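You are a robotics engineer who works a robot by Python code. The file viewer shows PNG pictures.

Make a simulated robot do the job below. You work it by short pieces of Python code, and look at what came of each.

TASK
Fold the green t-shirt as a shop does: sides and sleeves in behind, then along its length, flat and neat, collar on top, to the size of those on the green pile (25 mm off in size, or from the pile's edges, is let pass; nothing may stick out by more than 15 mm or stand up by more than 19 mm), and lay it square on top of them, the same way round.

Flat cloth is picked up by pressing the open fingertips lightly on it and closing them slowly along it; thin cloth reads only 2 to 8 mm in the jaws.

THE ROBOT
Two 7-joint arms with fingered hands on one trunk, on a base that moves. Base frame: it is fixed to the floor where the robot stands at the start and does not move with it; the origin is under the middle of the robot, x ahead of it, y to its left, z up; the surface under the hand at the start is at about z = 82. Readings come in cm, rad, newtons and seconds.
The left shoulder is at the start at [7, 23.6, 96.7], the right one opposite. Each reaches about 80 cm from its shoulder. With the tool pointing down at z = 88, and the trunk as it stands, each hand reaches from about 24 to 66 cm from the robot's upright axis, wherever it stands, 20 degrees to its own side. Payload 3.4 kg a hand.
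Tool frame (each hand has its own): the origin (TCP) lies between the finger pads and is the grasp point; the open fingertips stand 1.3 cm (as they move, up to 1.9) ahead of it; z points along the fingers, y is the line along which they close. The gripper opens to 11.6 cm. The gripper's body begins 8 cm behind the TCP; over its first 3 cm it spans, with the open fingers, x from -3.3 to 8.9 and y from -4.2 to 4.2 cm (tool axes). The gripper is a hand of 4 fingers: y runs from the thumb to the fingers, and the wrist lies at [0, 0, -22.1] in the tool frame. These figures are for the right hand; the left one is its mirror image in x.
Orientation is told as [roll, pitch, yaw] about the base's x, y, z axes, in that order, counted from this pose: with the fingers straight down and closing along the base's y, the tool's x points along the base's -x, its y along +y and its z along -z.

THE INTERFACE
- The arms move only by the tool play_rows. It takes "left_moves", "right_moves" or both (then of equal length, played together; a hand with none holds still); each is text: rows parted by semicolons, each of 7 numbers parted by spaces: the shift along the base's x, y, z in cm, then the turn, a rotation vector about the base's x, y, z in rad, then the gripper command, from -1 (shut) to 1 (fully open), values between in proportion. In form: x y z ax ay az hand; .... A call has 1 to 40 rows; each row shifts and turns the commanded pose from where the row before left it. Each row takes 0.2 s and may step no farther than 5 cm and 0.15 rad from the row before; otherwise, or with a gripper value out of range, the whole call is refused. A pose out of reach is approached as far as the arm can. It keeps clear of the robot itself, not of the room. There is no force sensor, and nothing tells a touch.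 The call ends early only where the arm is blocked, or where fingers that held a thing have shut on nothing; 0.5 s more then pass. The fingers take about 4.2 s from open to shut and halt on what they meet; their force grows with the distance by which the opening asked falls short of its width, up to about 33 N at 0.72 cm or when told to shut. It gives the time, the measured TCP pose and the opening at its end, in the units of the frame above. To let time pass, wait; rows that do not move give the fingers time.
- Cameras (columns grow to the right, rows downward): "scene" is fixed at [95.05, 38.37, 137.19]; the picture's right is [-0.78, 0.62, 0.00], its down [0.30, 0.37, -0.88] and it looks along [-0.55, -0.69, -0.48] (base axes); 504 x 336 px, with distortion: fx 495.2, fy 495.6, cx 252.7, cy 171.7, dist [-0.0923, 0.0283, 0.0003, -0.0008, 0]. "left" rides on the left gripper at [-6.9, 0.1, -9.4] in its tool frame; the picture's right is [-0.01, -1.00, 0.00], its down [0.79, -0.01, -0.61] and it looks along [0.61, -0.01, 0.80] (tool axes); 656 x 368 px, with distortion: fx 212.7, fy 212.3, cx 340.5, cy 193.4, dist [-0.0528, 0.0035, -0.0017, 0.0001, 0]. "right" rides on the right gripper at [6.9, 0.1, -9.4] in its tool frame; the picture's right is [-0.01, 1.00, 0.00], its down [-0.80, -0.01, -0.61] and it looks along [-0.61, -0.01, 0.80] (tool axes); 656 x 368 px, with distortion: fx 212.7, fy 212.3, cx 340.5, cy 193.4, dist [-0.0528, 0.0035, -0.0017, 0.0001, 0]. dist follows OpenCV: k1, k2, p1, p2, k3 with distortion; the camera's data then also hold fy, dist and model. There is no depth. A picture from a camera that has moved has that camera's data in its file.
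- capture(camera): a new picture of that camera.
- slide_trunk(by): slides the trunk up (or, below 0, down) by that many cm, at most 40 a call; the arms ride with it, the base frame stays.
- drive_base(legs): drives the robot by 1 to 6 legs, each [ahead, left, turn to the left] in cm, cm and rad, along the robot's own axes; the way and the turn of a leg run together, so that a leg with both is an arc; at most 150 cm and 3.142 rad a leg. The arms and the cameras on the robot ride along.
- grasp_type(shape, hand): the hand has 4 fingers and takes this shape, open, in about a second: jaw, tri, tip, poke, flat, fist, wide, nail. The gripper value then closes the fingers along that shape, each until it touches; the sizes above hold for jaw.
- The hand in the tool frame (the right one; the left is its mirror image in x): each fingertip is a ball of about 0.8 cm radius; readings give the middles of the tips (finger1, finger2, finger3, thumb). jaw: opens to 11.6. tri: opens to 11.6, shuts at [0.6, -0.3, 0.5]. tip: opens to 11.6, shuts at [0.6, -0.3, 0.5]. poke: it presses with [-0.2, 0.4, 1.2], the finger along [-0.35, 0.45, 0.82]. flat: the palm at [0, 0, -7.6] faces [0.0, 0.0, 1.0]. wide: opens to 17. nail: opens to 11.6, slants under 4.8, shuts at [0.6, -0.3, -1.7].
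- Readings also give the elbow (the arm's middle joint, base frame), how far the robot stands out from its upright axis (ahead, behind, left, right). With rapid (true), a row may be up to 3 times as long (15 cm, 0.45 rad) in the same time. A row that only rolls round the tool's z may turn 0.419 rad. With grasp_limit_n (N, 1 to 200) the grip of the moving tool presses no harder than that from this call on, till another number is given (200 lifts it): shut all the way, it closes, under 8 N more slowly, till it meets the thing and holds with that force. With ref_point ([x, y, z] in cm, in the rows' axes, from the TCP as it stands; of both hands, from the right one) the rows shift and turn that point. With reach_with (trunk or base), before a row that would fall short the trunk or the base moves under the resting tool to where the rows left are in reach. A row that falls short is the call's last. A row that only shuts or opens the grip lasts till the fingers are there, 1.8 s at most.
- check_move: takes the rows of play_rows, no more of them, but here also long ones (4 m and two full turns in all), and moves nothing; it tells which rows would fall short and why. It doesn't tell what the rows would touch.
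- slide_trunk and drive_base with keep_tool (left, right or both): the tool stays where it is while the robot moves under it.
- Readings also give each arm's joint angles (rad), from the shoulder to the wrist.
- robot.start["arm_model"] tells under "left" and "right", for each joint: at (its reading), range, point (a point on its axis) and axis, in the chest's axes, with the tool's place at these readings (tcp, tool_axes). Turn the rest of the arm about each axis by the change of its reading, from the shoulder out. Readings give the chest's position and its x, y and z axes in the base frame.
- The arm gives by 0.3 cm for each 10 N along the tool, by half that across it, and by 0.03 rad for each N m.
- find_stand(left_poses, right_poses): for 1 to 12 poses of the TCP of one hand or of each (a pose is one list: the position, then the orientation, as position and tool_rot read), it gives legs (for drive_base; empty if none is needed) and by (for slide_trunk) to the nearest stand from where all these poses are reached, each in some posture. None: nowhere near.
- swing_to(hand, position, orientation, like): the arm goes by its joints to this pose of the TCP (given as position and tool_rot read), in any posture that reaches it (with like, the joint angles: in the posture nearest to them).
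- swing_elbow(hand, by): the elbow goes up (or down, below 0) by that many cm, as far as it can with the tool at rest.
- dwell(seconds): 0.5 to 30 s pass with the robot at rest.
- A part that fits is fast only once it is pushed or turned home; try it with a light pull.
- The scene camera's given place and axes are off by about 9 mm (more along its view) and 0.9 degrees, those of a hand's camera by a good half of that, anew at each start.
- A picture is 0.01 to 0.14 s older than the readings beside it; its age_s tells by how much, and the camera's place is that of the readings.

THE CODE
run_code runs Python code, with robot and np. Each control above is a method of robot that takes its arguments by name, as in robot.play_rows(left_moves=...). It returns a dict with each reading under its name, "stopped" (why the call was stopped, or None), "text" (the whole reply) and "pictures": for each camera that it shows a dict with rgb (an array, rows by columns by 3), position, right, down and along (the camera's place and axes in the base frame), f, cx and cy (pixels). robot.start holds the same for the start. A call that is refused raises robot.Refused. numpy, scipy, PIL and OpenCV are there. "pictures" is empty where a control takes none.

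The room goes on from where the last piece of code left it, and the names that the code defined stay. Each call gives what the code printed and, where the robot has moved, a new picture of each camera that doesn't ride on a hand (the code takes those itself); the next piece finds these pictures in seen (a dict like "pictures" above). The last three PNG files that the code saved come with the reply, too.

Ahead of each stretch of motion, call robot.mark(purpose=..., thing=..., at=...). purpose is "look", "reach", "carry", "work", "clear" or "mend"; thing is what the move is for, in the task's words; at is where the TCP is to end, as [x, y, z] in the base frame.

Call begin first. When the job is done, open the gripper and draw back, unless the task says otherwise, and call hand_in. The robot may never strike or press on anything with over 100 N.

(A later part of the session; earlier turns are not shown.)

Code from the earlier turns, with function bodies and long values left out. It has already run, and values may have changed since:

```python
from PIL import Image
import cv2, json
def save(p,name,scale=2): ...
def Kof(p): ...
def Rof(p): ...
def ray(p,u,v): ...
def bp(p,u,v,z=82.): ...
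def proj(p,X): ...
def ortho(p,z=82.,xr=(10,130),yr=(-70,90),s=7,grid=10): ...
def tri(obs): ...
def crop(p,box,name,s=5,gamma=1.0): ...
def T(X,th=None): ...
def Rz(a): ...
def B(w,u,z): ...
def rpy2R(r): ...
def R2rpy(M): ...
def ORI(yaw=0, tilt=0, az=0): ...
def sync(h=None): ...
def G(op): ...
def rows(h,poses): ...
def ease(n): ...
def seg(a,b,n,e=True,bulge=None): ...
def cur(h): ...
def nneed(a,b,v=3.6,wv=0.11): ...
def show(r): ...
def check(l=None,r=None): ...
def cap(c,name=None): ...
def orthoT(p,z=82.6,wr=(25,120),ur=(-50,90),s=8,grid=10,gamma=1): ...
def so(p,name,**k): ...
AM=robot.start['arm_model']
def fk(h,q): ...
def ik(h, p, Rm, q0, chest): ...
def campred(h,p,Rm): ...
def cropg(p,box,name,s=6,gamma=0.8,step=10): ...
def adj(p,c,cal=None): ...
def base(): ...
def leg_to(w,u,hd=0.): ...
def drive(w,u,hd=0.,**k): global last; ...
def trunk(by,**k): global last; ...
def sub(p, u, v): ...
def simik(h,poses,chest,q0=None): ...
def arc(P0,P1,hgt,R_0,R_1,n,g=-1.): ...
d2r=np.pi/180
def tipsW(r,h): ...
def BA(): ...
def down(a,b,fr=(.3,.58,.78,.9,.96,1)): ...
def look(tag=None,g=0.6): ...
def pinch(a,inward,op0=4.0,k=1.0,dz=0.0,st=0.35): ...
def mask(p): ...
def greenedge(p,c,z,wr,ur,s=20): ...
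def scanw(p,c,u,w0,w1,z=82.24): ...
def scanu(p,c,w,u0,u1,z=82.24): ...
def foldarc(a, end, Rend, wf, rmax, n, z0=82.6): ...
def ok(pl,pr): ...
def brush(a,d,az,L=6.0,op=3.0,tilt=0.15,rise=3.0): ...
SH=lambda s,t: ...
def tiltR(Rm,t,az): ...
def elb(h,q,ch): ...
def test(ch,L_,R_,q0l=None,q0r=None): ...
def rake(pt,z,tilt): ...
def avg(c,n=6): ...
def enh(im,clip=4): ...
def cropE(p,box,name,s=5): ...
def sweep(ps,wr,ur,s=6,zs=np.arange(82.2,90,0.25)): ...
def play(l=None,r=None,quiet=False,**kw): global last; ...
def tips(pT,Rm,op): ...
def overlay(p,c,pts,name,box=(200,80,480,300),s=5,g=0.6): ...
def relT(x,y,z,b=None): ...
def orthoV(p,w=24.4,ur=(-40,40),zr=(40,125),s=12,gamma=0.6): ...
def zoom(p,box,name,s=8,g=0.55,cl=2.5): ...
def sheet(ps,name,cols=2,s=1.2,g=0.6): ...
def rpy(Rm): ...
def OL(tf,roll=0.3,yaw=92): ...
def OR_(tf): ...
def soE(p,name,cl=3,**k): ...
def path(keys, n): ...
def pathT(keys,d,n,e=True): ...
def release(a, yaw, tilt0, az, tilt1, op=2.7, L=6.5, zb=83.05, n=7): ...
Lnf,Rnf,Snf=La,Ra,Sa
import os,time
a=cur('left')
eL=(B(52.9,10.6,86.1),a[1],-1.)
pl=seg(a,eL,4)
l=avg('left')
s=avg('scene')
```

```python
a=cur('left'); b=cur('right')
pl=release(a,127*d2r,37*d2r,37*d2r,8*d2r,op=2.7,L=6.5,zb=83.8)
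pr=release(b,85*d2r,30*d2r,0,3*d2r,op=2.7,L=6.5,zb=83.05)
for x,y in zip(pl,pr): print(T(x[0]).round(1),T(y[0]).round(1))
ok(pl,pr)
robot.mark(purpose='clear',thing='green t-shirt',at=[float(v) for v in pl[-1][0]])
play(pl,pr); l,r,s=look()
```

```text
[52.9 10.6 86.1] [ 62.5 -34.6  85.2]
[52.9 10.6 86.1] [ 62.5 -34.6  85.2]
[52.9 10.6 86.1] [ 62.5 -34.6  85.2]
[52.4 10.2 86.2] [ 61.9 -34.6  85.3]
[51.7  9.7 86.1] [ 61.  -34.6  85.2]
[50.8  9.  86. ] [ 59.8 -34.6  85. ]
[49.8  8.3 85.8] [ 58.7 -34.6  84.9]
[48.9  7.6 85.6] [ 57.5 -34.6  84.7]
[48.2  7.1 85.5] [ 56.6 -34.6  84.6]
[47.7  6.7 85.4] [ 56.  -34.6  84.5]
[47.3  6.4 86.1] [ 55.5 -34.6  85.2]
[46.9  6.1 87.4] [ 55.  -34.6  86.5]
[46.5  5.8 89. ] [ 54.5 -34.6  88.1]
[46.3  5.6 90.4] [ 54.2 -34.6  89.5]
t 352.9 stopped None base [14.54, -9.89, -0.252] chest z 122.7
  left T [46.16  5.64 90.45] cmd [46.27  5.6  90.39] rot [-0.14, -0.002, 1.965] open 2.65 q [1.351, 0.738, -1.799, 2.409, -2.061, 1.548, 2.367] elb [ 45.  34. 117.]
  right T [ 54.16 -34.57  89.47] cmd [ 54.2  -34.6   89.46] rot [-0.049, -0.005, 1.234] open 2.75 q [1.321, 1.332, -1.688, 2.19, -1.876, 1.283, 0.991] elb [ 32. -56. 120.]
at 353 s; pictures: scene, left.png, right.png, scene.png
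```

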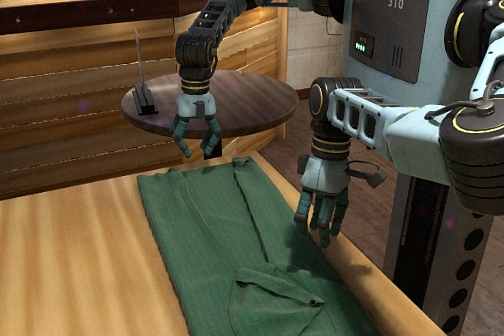

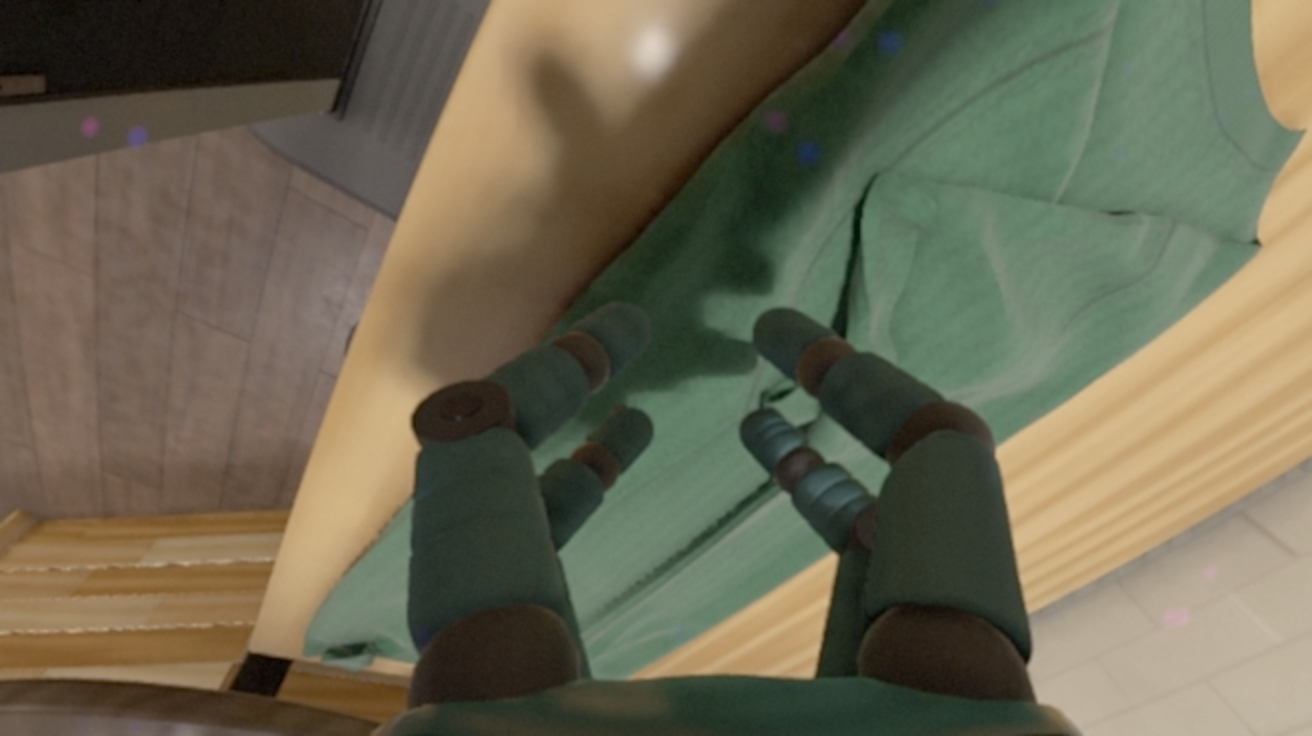

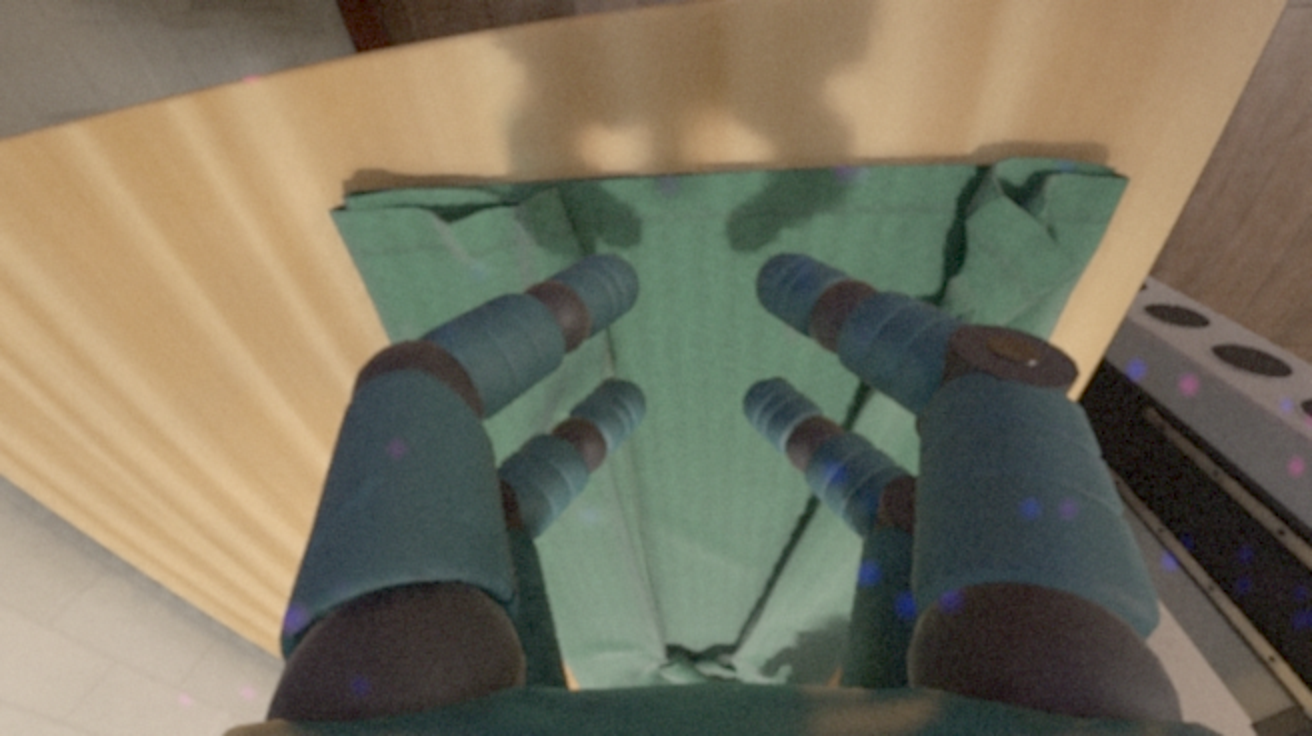

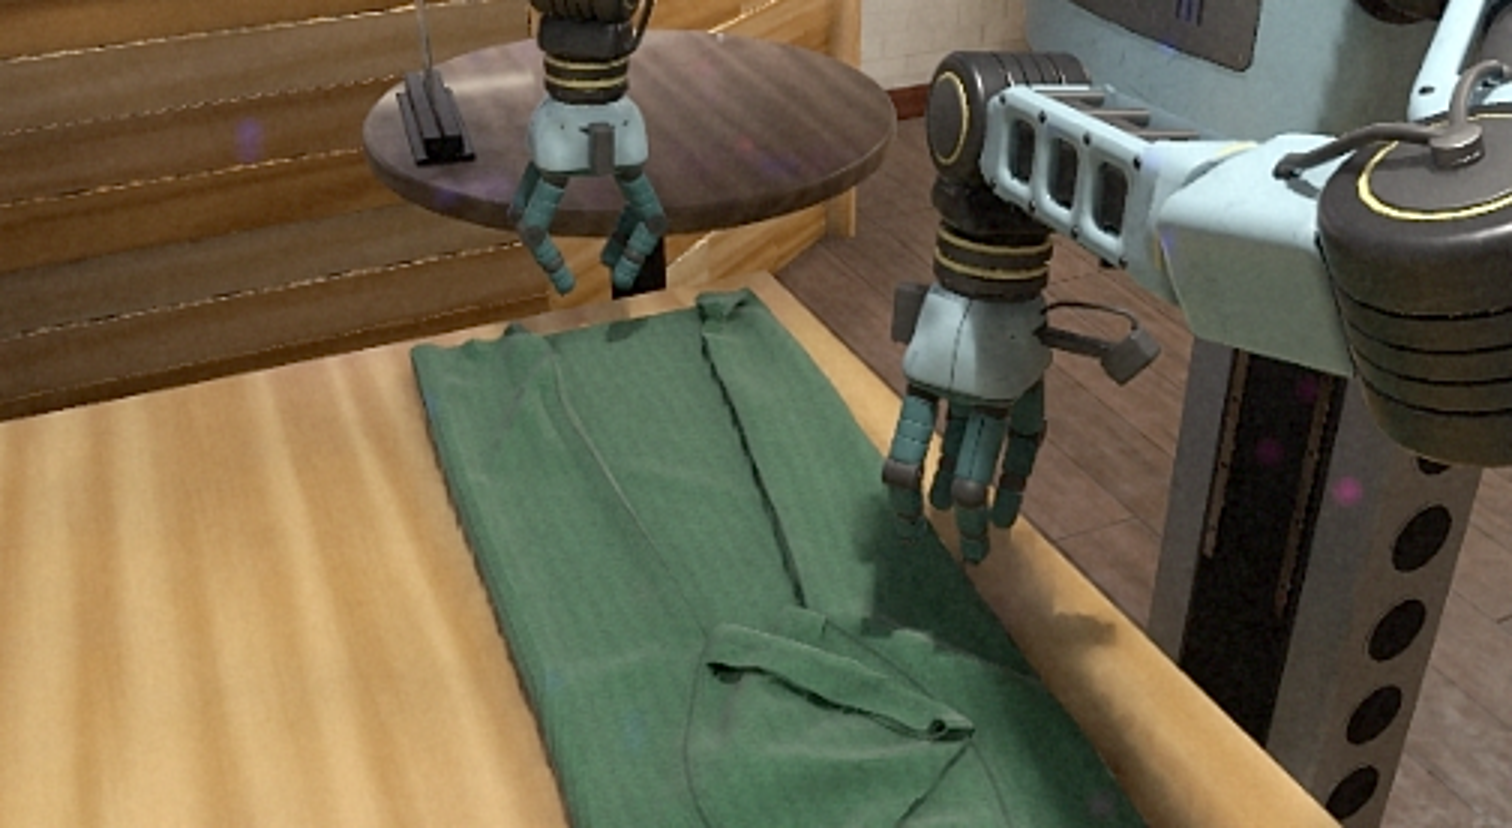

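```python
s=avg('scene'); l=avg('left'); r=avg('right')
Sf,Lf,Rf=adj(s,'scene'),adj(l,'left'),adj(r,'right')
so(Sf,'o1.png',z=82.6,wr=(32,78),ur=(-45,25),s=16,grid=5,gamma=0.7)
so(Lf,'o2.png',z=82.6,wr=(35,80),ur=(-10,38),s=20,grid=5,gamma=0.6)
so(Rf,'o3.png',z=82.5,wr=(35,72),ur=(-44,-15),s=28,grid=5,gamma=0.6)
```

```text
at 353 s; pictures: o1.png, o2.png, o3.png
```

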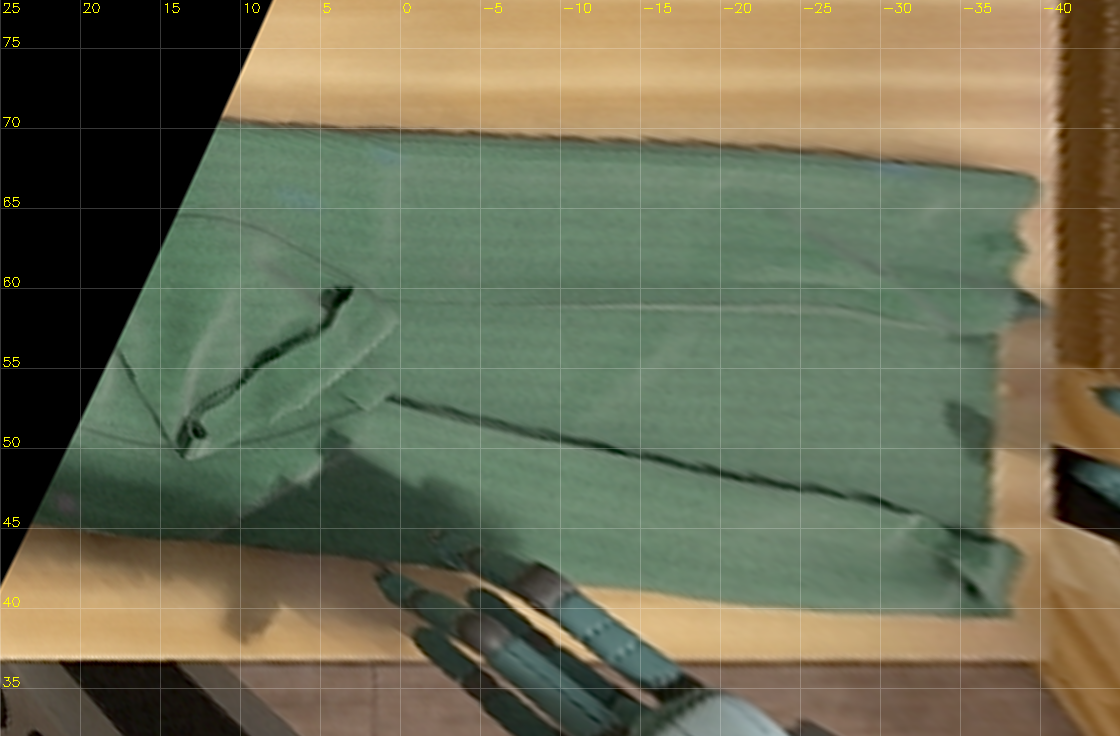

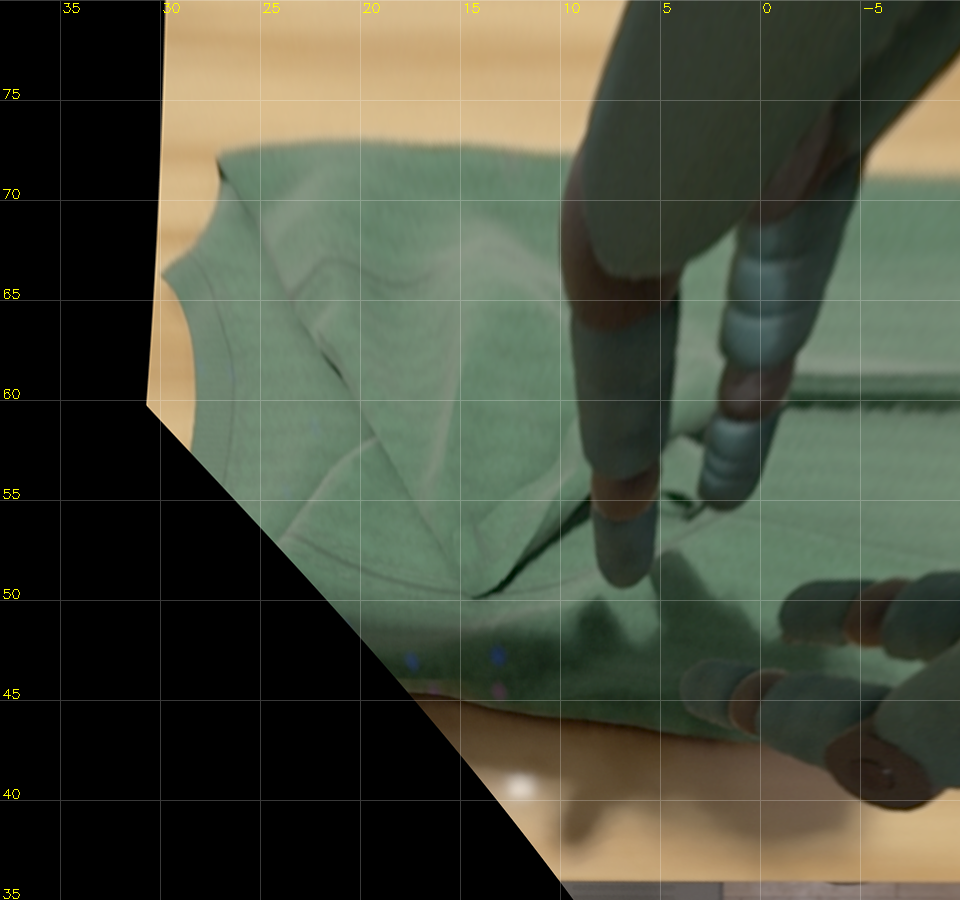

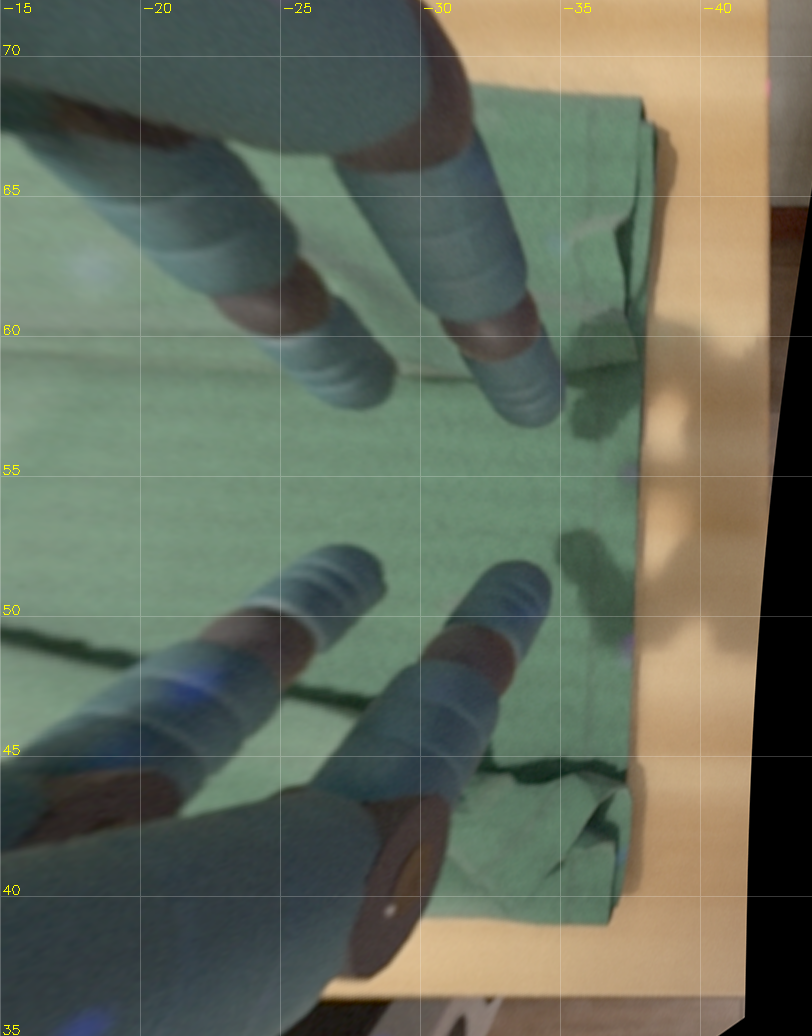

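```python
AX=4.3*d2r; et=np.array([np.sin(AX),np.cos(AX)]); ew=np.array([np.cos(AX),-np.sin(AX)]); N0=np.array([55.8,-5.2])
def arcp(h,th,r0=29.3,dip=3.5):
    r=r0-dip*np.sin(2*th)**2-1.0*np.sin(th)**2
    off=10.8 if h=='left' else -10.8
    xy=N0+ew*off-et*r*np.cos(th)
    t=25*d2r*(th/np.pi)
    return (np.array([xy[0],xy[1],83.4+r*np.sin(th)+(2*th/np.pi)]),ORI(-AX,t,-np.pi/2-AX))
def wrist(p,Rm): return T(B(*p)-22.1*Rm[:,2])
def reach(st,ths):
    w,u,z,hd=st; worst=9
    for h in('left','right'):
        for th in ths:
            W=wrist(*arcp(h,th)); v=Rz(-hd)@(W-np.array([w,u,z])); sh=np.array([6.8,23.6*(1 if h=='left' else -1),0])
            # wrist centre (joint 6) lies 5.5 further along? use distance as before
            d=np.linalg.norm(v-sh); worst=min(worst,55.5-d,d-27,(v[0]-25))
    return worst
def legclear(w,u,hd):
    m=99
    for c in((39.8,-33.7),(39.8,-38.6),(44.8,-33.7),(39.8,74.6)):
        v=Rz(-hd)@np.array([c[0]-w,c[1]-u,0]); m=min(m,np.hypot(max(abs(v[0])-26,0),max(abs(v[1])-23,0)))
    return m
for rng in((0,90),(0,75),(0,60),(60,120),(75,180),(90,180),(105,180),(120,180)):
    ths=np.radians(np.linspace(*rng,4)); best=[]
    WS={h:[wrist(*arcp(h,th)) for th in ths] for h in('left','right')}
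    for hd in(-0.9,-0.75,-0.6,-0.45,-0.3):
      Rm=Rz(-hd)
      for w in range(6,30,2):
        for u in range(-24,70,2):
            if legclear(w,u,hd)<4: continue
            for z in(112,118,124):
                worst=9
                for h in WS:
                    V=(np.array(WS[h])-[w,u,z])@Rm.T; d=np.linalg.norm(V-[6.8,23.6*(1 if h=='left' else -1),0],axis=1)
                    worst=min(worst,(55.5-d).min(),(d-27).min(),(V[:,0]-25).min())
                best.append((round(worst,1),w,u,z,hd))
    best.sort(reverse=True); print(rng,best[:4])
```

```text
(0, 90) [(np.float64(-0.6), 14, -14, 112, -0.3), (np.float64(-0.8), 12, -12, 118, -0.45), (np.float64(-1.0), 12, -6, 112, -0.6), (np.float64(-1.2), 12, -14, 124, -0.45)]
(0, 75) [(np.float64(2.0), 12, -22, 118, -0.3), (np.float64(1.7), 12, -14, 112, -0.45), (np.float64(1.6), 12, -20, 112, -0.3), (np.float64(1.4), 10, -18, 118, -0.45)]
(0, 60) [(np.float64(3.7), 16, 0, 112, -0.9), (np.float64(3.5), 12, -22, 112, -0.3), (np.float64(3.4), 10, -14, 112, -0.6), (np.float64(3.3), 14, -2, 112, -0.9)]
(60, 120) [(np.float64(1.6), 14, 0, 124, -0.3), (np.float64(1.6), 14, 0, 118, -0.3), (np.float64(1.3), 12, 4, 124, -0.45), (np.float64(1.2), 10, 8, 124, -0.6)]
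(75, 180) [(np.float64(-2.4), 18, 14, 124, -0.3), (np.float64(-2.4), 18, 14, 118, -0.3), (np.float64(-2.6), 18, 16, 124, -0.3), (np.float64(-2.7), 16, 14, 124, -0.3)]
(90, 180) [(np.float64(-0.1), 16, 18, 124, -0.3), (np.float64(-0.1), 16, 16, 118, -0.3), (np.float64(-0.6), 18, 20, 124, -0.3), (np.float64(-0.7), 14, 20, 118, -0.45)]
(105, 180) [(np.float64(1.9), 16, 22, 124, -0.3), (np.float64(1.9), 14, 26, 124, -0.45), (np.float64(1.3), 16, 20, 124, -0.3), (np.float64(1.3), 16, 20, 118, -0.3)]
(120, 180) [(np.float64(4.0), 16, 46, 124, -0.9), (np.float64(3.8), 14, 40, 124, -0.75), (np.float64(3.7), 14, 30, 124, -0.45), (np.float64(3.7), 14, 22, 118, -0.3)]
at 353 s; pictures: none, as the robot has not moved
```

```python
def arcp(h,th,r0=29.6,dip=3.0):
    r=r0-dip*np.sin(2*th)**2-1.5*np.sin(th)**2
    off=10.8 if h=='left' else -10.8
    xy=N0+ew*off-et*r*np.cos(th)
    deg=np.degrees(th)
    t=np.interp(deg,[0,90,180],[0,18,28]) if h=='left' else np.interp(deg,[0,90,135,180],[0,-10,5,25])
    return (np.array([xy[0],xy[1],83.4+r*np.sin(th)+(2*th/np.pi)]),ORI(-AX,t*d2r,-np.pi/2-AX))
A_=(15,-12,122.7,-0.5); B_=(15,24,122.7,-0.5)
ql=[1.3,.7,-1.8,1.6,-1.8,1.5,0.0]; qr=[1.3,1.3,-1.7,2.1,-1.8,1.3,1.8]
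test(A_,[arcp('left',t*d2r) for t in(0,30,60,90)],[arcp('right',t*d2r) for t in(0,30,60,90)],ql,qr)
test(B_,[arcp('left',t*d2r) for t in(90,120,150,180)],[arcp('right',t*d2r) for t in(90,120,150,180)],ql,qr)
```

```text
stand (15, -12, 122.7, -0.5)
   left [ 64.35022913 -35.5264502   83.4       ] err 0.0 [ 1.27  0.06 -1.66  0.86 -1.73  1.29 -0.31] elb [ 55.  -8. 114.]
   left [ 64.81801876 -29.30504732  97.22083333] err 0.0 [ 1.46  0.51 -1.53  1.5  -1.65  1.45 -0.16] elb [ 60.   3. 120.]
   left [ 65.58644089 -19.08536031 106.77818288] err 0.0 [ 1.56  0.94 -1.38  1.84 -1.48  1.54 -0.23] elb [ 58.  15. 123.]
   left [ 66.56959944  -6.00977025 112.5       ] err 0.0 [ 1.62  1.39 -1.28  1.97 -1.26  1.61 -0.52] elb [ 52.  25. 124.]
   right [ 42.81103024 -33.9069097   83.4       ] err 0.0 [ 1.14  0.54 -1.69  1.94 -2.05  1.4   2.61] elb [ 24. -57. 112.]
   right [ 43.27881988 -27.68550682  97.22083333] err 0.0 [ 1.32  0.41 -1.47  2.07 -1.75  1.62  2.79] elb [ 28. -55. 117.]
   right [ 44.047242   -17.46581981 106.77818288] err 0.0 [ 1.79  0.1  -1.54  1.91 -1.32  1.43  2.95] elb [ 33. -49. 129.]
   right [ 45.03040056  -4.39022975 112.5       ] err 0.0 [ 2.05 -0.31 -1.51  1.5  -1.07  1.35  2.95] elb [ 34. -37. 135.]
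stand (15, 24, 122.7, -0.5)
   left [ 66.56959944  -6.00977025 112.5       ] err 0.0 [ 1.69  0.1  -1.38  0.88 -1.5   1.51 -0.35] elb [ 56.  28. 127.]
   left [ 67.552758     7.06581981 107.44484955] err 0.0 [ 1.53  0.69 -1.36  1.57 -1.5   1.4  -0.26] elb [ 60.  44. 122.]
   left [68.32118012 17.28550682 98.55416667] err 0.0 [ 1.34  1.08 -1.41  1.83 -1.51  1.16 -0.45] elb [ 56.  54. 120.]
   left [68.78896976 23.5069097  85.4       ] err 0.0 [ 1.07  1.18 -1.51  1.72 -1.48  0.81 -0.76] elb [ 54.  57. 117.]
   right [ 45.03040056  -4.39022975 112.5       ] err 0.0 [ 1.75  0.76 -1.41  1.92 -1.22  1.67  2.36] elb [ 20. -25. 127.]
   right [ 46.01355911   8.68536031 107.44484955] err 0.0 [ 1.77  0.3  -1.53  1.91 -1.36  1.6   2.76] elb [ 30. -17. 128.]
   right [46.78198124 18.90504732 98.55416667] err 0.0 [ 1.48 -0.2  -1.59  1.61 -1.7   1.77  2.95] elb [ 37.  -5. 120.]
   right [47.24977087 25.1264502  85.4       ] err 4.9 [ 0.82 -0.35 -1.59  1.34 -2.47  1.96  2.77] elb [ 31.   2. 106.]
at 353 s; pictures: none, as the robot has not moved
```

```python
def hp(h,s,z,t,yaw=None):
    off=10.8 if h=='left' else -10.8
    xy=N0+ew*off+et*s
    y=-AX if (h=='left' or yaw==0) else np.pi-AX
    return (np.array([xy[0],xy[1],z]),ORI(y,t*d2r,-np.pi/2-AX))
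def marg(h,pose,ch,q0):
    q,e=ik(h,B(*pose[0]),pose[1],np.array(q0),ch); rg=np.array(AM[h]['range'])
    m=np.minimum(q-rg[:,0],rg[:,1]-q); m[3]=min(q[3]-0.55,m[3])
    return m.min()-e,q
ql=[1.3,.7,-1.6,1.4,-1.8,1.4,-0.3]; qr=[1.3,.5,-1.6,1.9,-1.9,1.4,-0.5]
res=[]
for hd in(-0.35,-0.55,-0.75,-0.95):
  for w in(13,16,19,22):
    for u in(-16,-12,-8,-4,0,4,8):
      if legclear(w,u,hd)<5: continue
      for z in(115,122.7):
        A_=(w,u,z,hd); B_=(w+34*et[0],u+34*et[1],z,hd)
        W=wrist(*hp('left',-29.6,83.4,0)); d=np.linalg.norm(Rz(-hd)@(W-[w,u,z])-[6.8,23.6,0])
        if d>56 or d<50: continue
        m1,_=marg('left',hp('left',-29.6,83.4,0),A_,ql); m2,_=marg('right',hp('right',-29.6,83.4,0),A_,qr)
        m3,_=marg('left',hp('left',29.6,85.4,22),B_,ql); m4,q=marg('right',hp('right',29.6,85.4,22),B_,qr)
        res.append((round(min(m1,m2,m3,m4),2),A_,np.round([m1,m2,m3,m4],2),round(d,1),q.round(2)))
res.sort(key=lambda x:-x[0])
for x in res[:14]: print(x)
```

```text
(np.float64(0.14), (22, 8, 115, -0.95), array([0.17, 0.55, 0.25, 0.14]), np.float64(56.0), array([ 1.4 , -0.26, -1.77,  1.77, -1.91,  1.81, -0.4 ]))
(np.float64(0.06), (22, 0, 115, -0.75), array([0.44, 0.48, 0.23, 0.06]), np.float64(53.5), array([ 1.34, -0.34, -1.77,  1.75, -1.85,  1.87, -0.13]))
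(np.float64(0.06), (22, 0, 122.7, -0.75), array([0.24, 0.61, 0.37, 0.06]), np.float64(55.4), array([ 1.17, -0.34, -1.92,  1.63, -2.03,  1.78, -0.18]))
(np.float64(0.05), (22, 4, 122.7, -0.95), array([0.37, 0.69, 0.29, 0.05]), np.float64(54.2), array([ 1.1 , -0.35, -1.88,  1.59, -2.17,  1.8 , -0.42]))
(np.float64(0.02), (22, 4, 115, -0.95), array([0.54, 0.55, 0.16, 0.02]), np.float64(52.3), array([ 1.21, -0.35, -1.72,  1.71, -2.05,  1.96, -0.39]))
(np.float64(-0.14), (19, 4, 122.7, -0.95), array([ 0.25,  0.68,  0.38, -0.14]), np.float64(55.4), array([ 0.79, -0.35, -1.68,  1.45, -2.55,  1.96, -0.69]))
(np.float64(-0.21), (19, 0, 115, -0.75), array([ 0.31,  0.55,  0.33, -0.21]), np.float64(54.8), array([ 1.22, -0.35, -1.69,  1.63, -2.  ,  1.96, -0.27]))
(np.float64(-1.07), (22, -4, 122.7, -0.75), array([ 0.57,  0.56,  0.3 , -1.07]), np.float64(52.0), array([ 0.87, -0.35, -1.8 ,  1.57, -2.33,  1.96, -0.28]))
(np.float64(-1.19), (19, 4, 115, -0.95), array([ 0.44,  0.54,  0.25, -1.19]), np.float64(53.5), array([ 1.16, -0.35, -1.67,  1.63, -2.14,  1.96, -0.5 ]))
(np.float64(-1.19), (22, 0, 122.7, -0.95), array([ 0.66,  0.68,  0.23, -1.19]), np.float64(50.8), array([ 0.81, -0.35, -1.78,  1.57, -2.46,  1.96, -0.52]))
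(np.float64(-1.52), (19, -8, 122.7, -0.55), array([ 0.33,  0.46,  0.5 , -1.52]), np.float64(54.6), array([ 0.86, -0.35, -1.72,  1.47, -2.31,  1.96, -0.21]))
(np.float64(-1.96), (19, -4, 122.7, -0.75), array([ 0.46,  0.68,  0.4 , -1.96]), np.float64(53.3), array([ 0.81, -0.35, -1.72,  1.5 , -2.43,  1.96, -0.41]))
(np.float64(-2.4), (19, 0, 122.7, -0.95), array([ 0.57,  0.67,  0.32, -2.4 ]), np.float64(52.0), array([ 0.71, -0.35, -1.69,  1.5 , -2.62,  1.96, -0.67]))
(np.float64(-2.43), (19, -8, 115, -0.55), array([ 0.5 ,  0.33,  0.38, -2.43]), np.float64(52.7), array([ 1.18, -0.35, -1.68,  1.63, -1.96,  1.96, -0.06]))
at 353 s; pictures: none, as the robot has not moved
```

```python
res=[]
for hd in(-0.45,-0.6,-0.75):
  for w in(17,19,21,23):
    for u in(-12,-9,-6,-3,0,3):
      if legclear(w,u,hd)<5: continue
      for z in(122.7,):
        A_=(w,u,z,hd); B_=(w+40*et[0],u+40*et[1],z,hd)
        W=wrist(*hp('left',-29.6,83.4,0)); d=np.linalg.norm(Rz(-hd)@(W-[w,u,z])-[6.8,23.6,0])
        if d>56 or d<52: continue
        m1,_=marg('left',hp('left',-29.6,83.4,0),A_,ql); m2,_=marg('right',hp('right',-29.6,83.4,0),A_,qr)
        m3,_=marg('left',hp('left',29.6,85.4,25),B_,ql); m4,q=marg('right',hp('right',29.6,85.4,25),B_,qr)
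        res.append((round(min(m1,m2,m3,m4),2),A_,np.round([m1,m2,m3,m4],2),round(d,1),q.round(2),round(legclear(w,u,hd),1)))
res.sort(key=lambda x:-x[0])
for x in res[:10]: print(x)
```

```text
(np.float64(0.21), (23, 0, 122.7, -0.75), array([0.29, 0.57, 0.44, 0.21]), np.float64(55.0), array([ 1.21, -0.17, -1.93,  1.78, -2.06,  1.8 , -0.19]), np.float64(9.3))
(np.float64(0.2), (21, 0, 122.7, -0.75), array([0.2 , 0.65, 0.5 , 0.2 ]), np.float64(55.8), array([ 1.22, -0.2 , -1.92,  1.7 , -2.06,  1.78, -0.24]), np.float64(10.7))
(np.float64(0.17), (23, -3, 122.7, -0.6), array([0.19, 0.39, 0.51, 0.17]), np.float64(55.8), array([ 1.18, -0.14, -1.92,  1.81, -2.03,  1.84, -0.04]), np.float64(5.2))
(np.float64(0.14), (21, -6, 122.7, -0.6), array([0.38, 0.44, 0.5 , 0.14]), np.float64(54.1), array([ 1.17, -0.26, -1.91,  1.66, -2.01,  1.83, -0.07]), np.float64(5.2))
(np.float64(0.14), (23, -3, 122.7, -0.75), array([0.53, 0.53, 0.37, 0.14]), np.float64(52.4), array([ 1.18, -0.27, -1.94,  1.72, -2.05,  1.82, -0.15]), np.float64(7.2))
(np.float64(0.12), (19, -6, 122.7, -0.6), array([0.28, 0.52, 0.57, 0.12]), np.float64(55.1), array([ 1.18, -0.29, -1.89,  1.58, -2.01,  1.81, -0.13]), np.float64(6.8))
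(np.float64(0.11), (21, -3, 122.7, -0.75), array([0.46, 0.61, 0.43, 0.11]), np.float64(53.2), array([ 1.19, -0.29, -1.92,  1.64, -2.04,  1.8 , -0.21]), np.float64(8.7))
(np.float64(0.07), (19, -3, 122.7, -0.75), array([0.38, 0.68, 0.5 , 0.07]), np.float64(54.1), array([ 1.2 , -0.33, -1.91,  1.55, -2.04,  1.78, -0.27]), np.float64(10.1))
(np.float64(0.05), (19, -9, 122.7, -0.6), array([0.51, 0.51, 0.51, 0.05]), np.float64(52.6), array([ 1.02, -0.35, -1.82,  1.49, -2.15,  1.92, -0.18]), np.float64(5.1))
(np.float64(0.05), (17, -3, 122.7, -0.75), array([0.29, 0.68, 0.56, 0.05]), np.float64(55.0), array([ 1.17, -0.35, -1.88,  1.46, -2.08,  1.79, -0.34]), np.float64(11.6))
at 353 s; pictures: none, as the robot has not moved
```

```python
gL=(B(64.7,-33.7,83.35),ORI(-2.5*d2r),G(5.6)); gR=(B(43.3,-32.95,83.35),ORI(177.5*d2r),G(5.6))
robot.mark(purpose='reach',thing='green t-shirt hem',at=[float(v) for v in gL[0]])
drive(22.3,-1,-0.72,keep_tool='right')
a=cur('left'); b=cur('right')
print(rpy(a[1]),rpy(b[1]))
uL=(gL[0]+[0,0,6],gL[1],gL[2]); uR=(gR[0]+[0,0,6],gR[1],gR[2])
n=max(nneed(a,uL),nneed(b,uR))+2
pl=seg(a,uL,n,bulge=(0,0,1.5)); pr=seg(b,uR,n,bulge=(0,0,1.5))
for x,y in list(zip(pl,pr))[::3]: print(T(x[0]).round(1),rpy(x[1]),T(y[0]).round(1),rpy(y[1]))
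ok(pl,pr); play(pl,pr); l,r,s=look()
```

```text
t 359.3 stopped None base [21.58, -6.71, -0.978] chest z 122.7
  left T [ 52.28 -11.91  90.41] cmd [ 52.28 -11.91  90.41] rot [-0.14, -0.002, 1.237] open 2.65 q [1.351, 0.737, -1.799, 2.409, -2.061, 1.548, 2.37] elb [ 70.  10. 117.]
  right T [ 53.94 -34.84  89.52] cmd [ 53.94 -34.84  89.52] rot [-0.052, -0.002, 1.223] open 2.75 q [1.389, 0.422, -1.689, 1.642, -1.784, 1.347, 0.616] elb [ 25. -47. 118.]
base T [22.571 -1.117 -0.726]
[-0.14, -0.002, 1.237] [-0.052, -0.002, 1.223]
[ 52.7 -12.6  90.6] [-0.136, -0.005, 1.185] [ 53.6 -34.8  89.7] [-0.051, -0.001, 1.278]
[ 54.6 -15.9  91.1] [-0.117, -0.018, 0.957] [ 52.  -34.5  90.4] [-0.044, 0.005, 1.52]
[ 57.1 -20.4  91.4] [-0.087, -0.028, 0.643] [ 49.8 -34.1  90.9] [-0.033, 0.009, 1.852]
[ 59.9 -25.3  91.2] [-0.052, -0.027, 0.298] [ 47.4 -33.7  90.8] [-0.02, 0.01, 2.217]
[ 62.4 -29.7  90.4] [-0.023, -0.017, -0.016] [ 45.2 -33.3  90.3] [-0.009, 0.006, 2.549]
[ 64.3 -33.   89.6] [-0.004, -0.004, -0.244] [ 43.7 -33.   89.6] [-0.001, 0.001, 2.791]
t 363.2 stopped None base [21.58, -6.72, -0.978] chest z 122.79
  left T [ 64.63 -33.72  89.31] cmd [ 64.7  -33.7   89.35] rot [0.002, 0.002, -0.293] open 5.53 q [1.407, 0.215, -1.689, 1.169, -1.66, 1.368, 0.087] elb [ 65.  -4. 118.]
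  right T [ 43.3  -32.95  89.33] cmd [ 43.3  -32.95  89.35] rot [-0.005, 0.004, 2.845] open 5.49 q [1.464, 0.679, -1.834, 2.075, -1.81, 1.321, -0.819] elb [ 19. -50. 120.]
at 363 s; pictures: scene, left.png, right.png, scene.png
```

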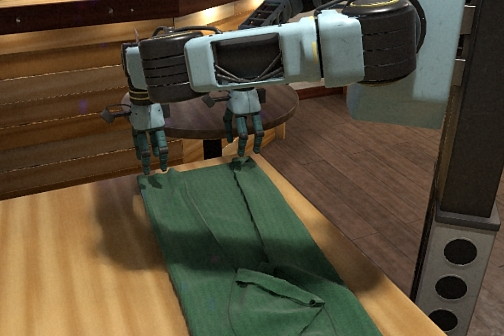

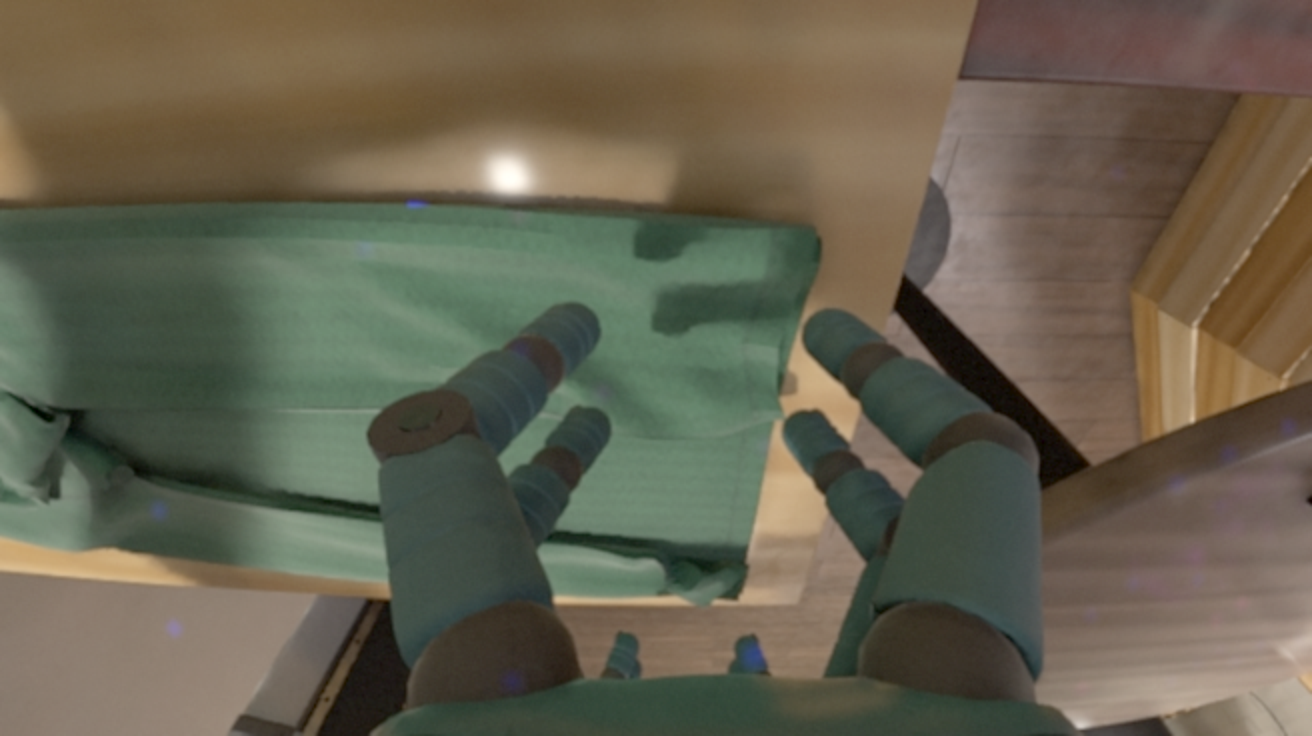

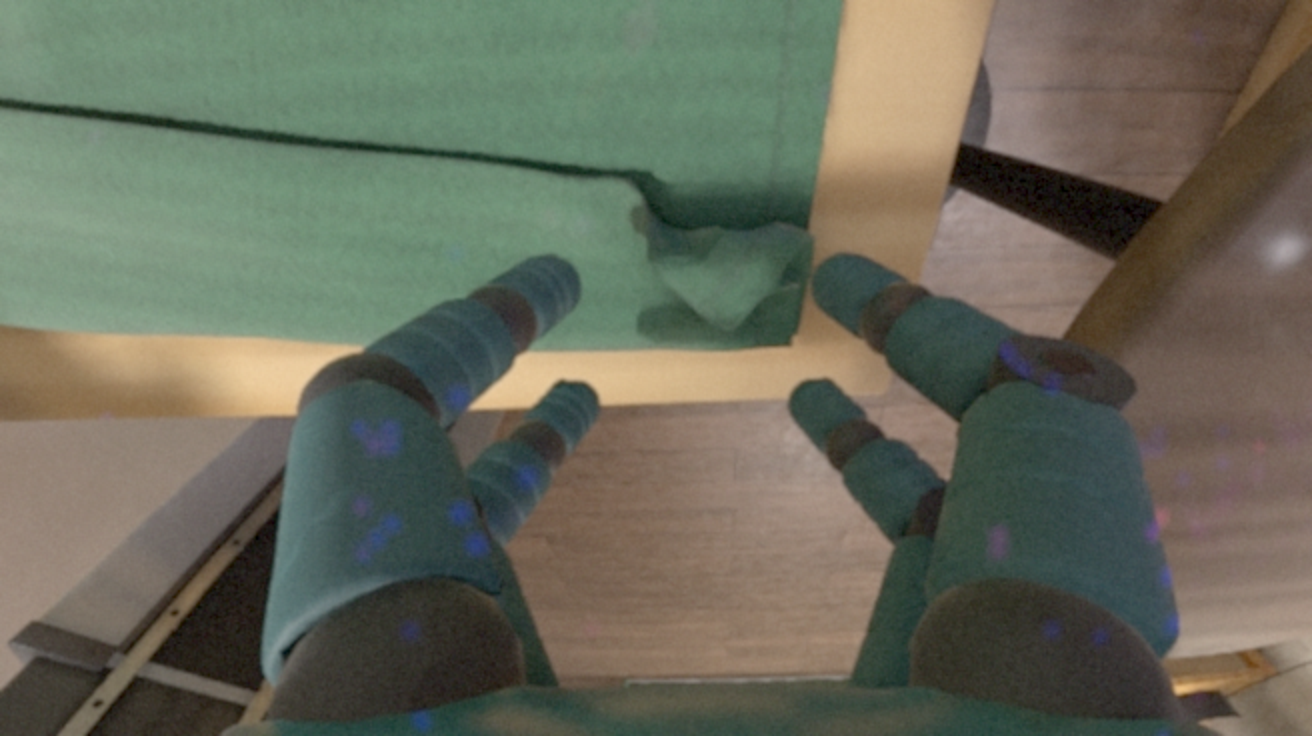

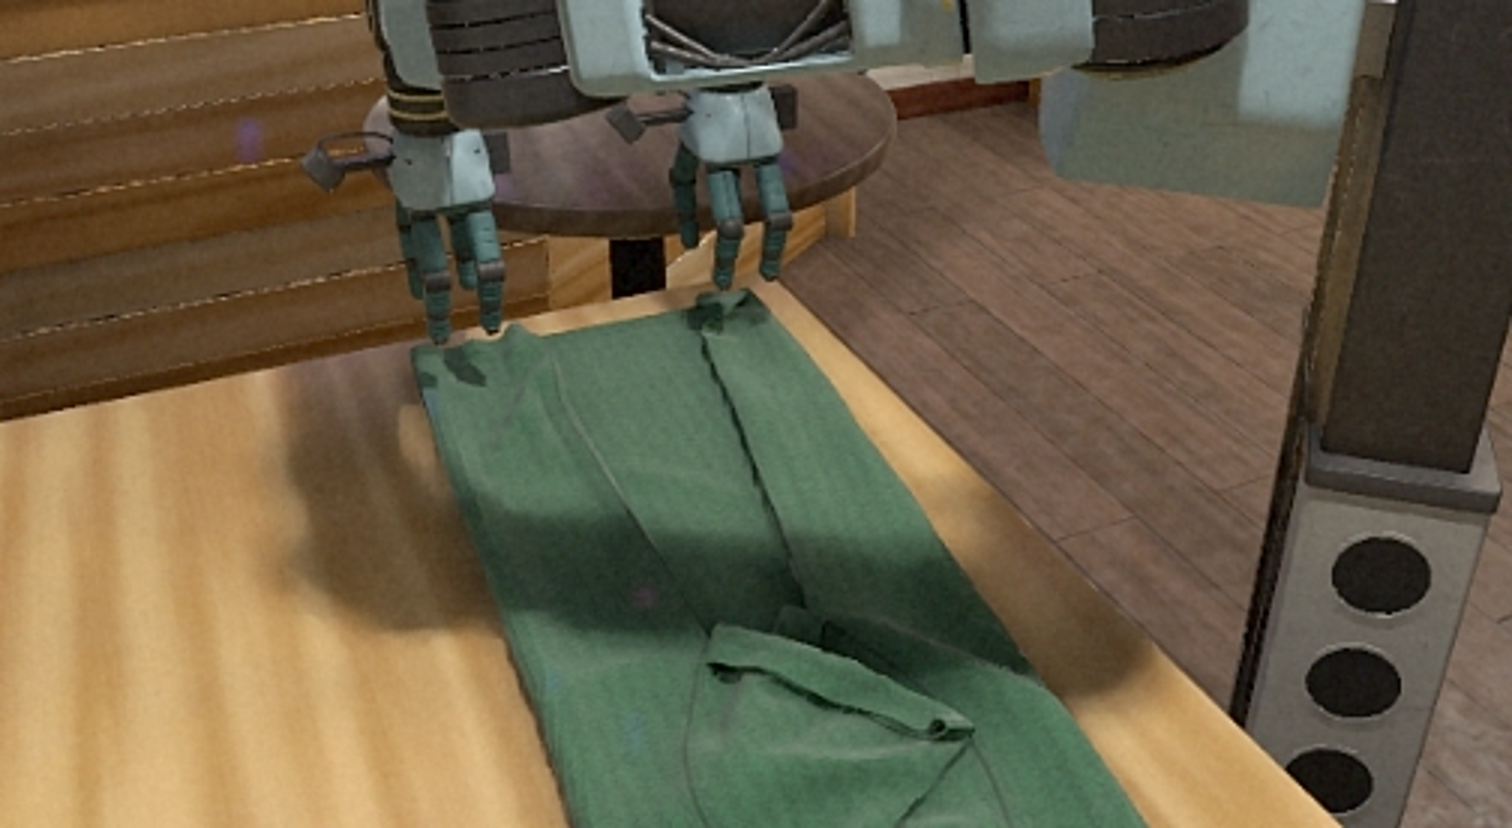

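```python
def tipsT(g,op):
    out=[]
    for x in(1.9,-1.9):
        for y in(op/2+.8,-op/2-.8): out.append(T(g[0]+g[1]@np.array([x,y,0.5])))
    return out
def orthotips(p,g,op,name,z,wr,ur,s=36,gamma=0.6):
    im=orthoT(p,z=z,wr=wr,ur=ur,s=s,grid=2,gamma=gamma)
    for t in tipsT(g,op): cv2.circle(im,(int((ur[1]-t[1])*s),int((wr[1]-t[0])*s)),int(0.8*s),(255,0,0),1)
    Image.fromarray(im).save(name)
Lh,Rh=adj(avg('left'),'left'),adj(avg('right'),'right')
orthotips(Lh,gL,5.5,'o1.png',82.7,(54,72),(-44,-22))
orthotips(Rh,gR,5.5,'o2.png',82.7,(35,53),(-44,-22))
```

```text
at 363 s; pictures: o1.png, o2.png
```

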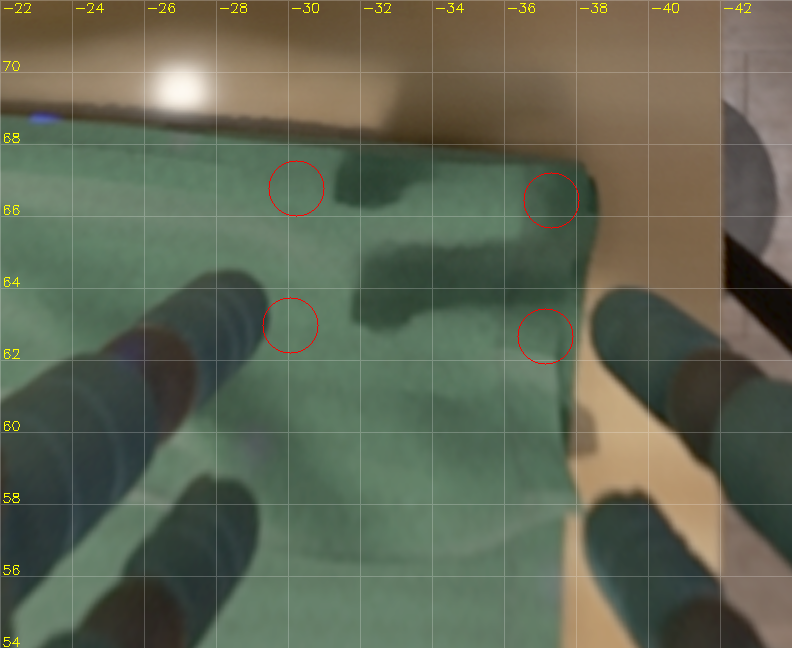

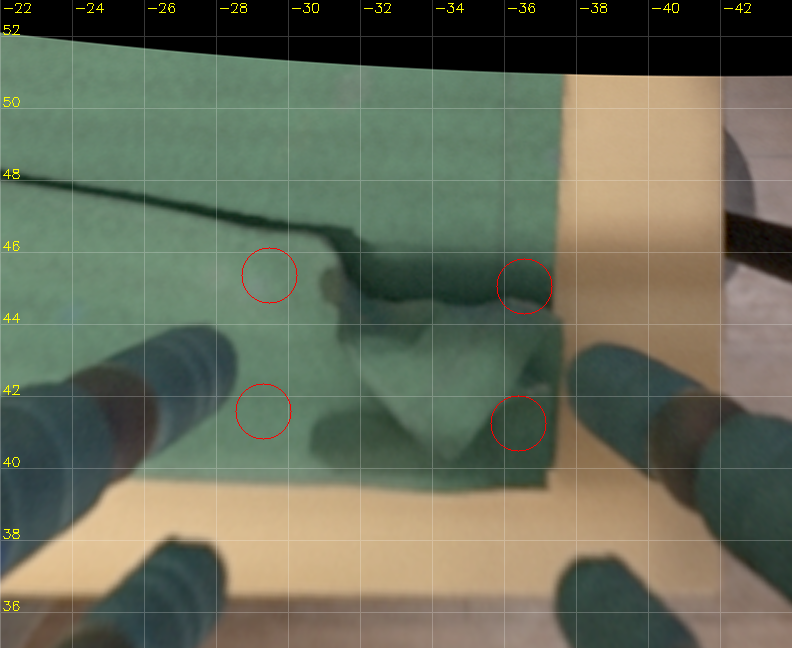

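```python
zoom(Rh,(300,80,420,190),'z1.png',s=8)
zoom(Lh,(315,265,390,312),'z2.png',s=14)
zoom(Rf,(455,70,575,170),'z3.png',s=8)
```

```text
at 363 s; pictures: z1.png, z2.png, z3.png
```

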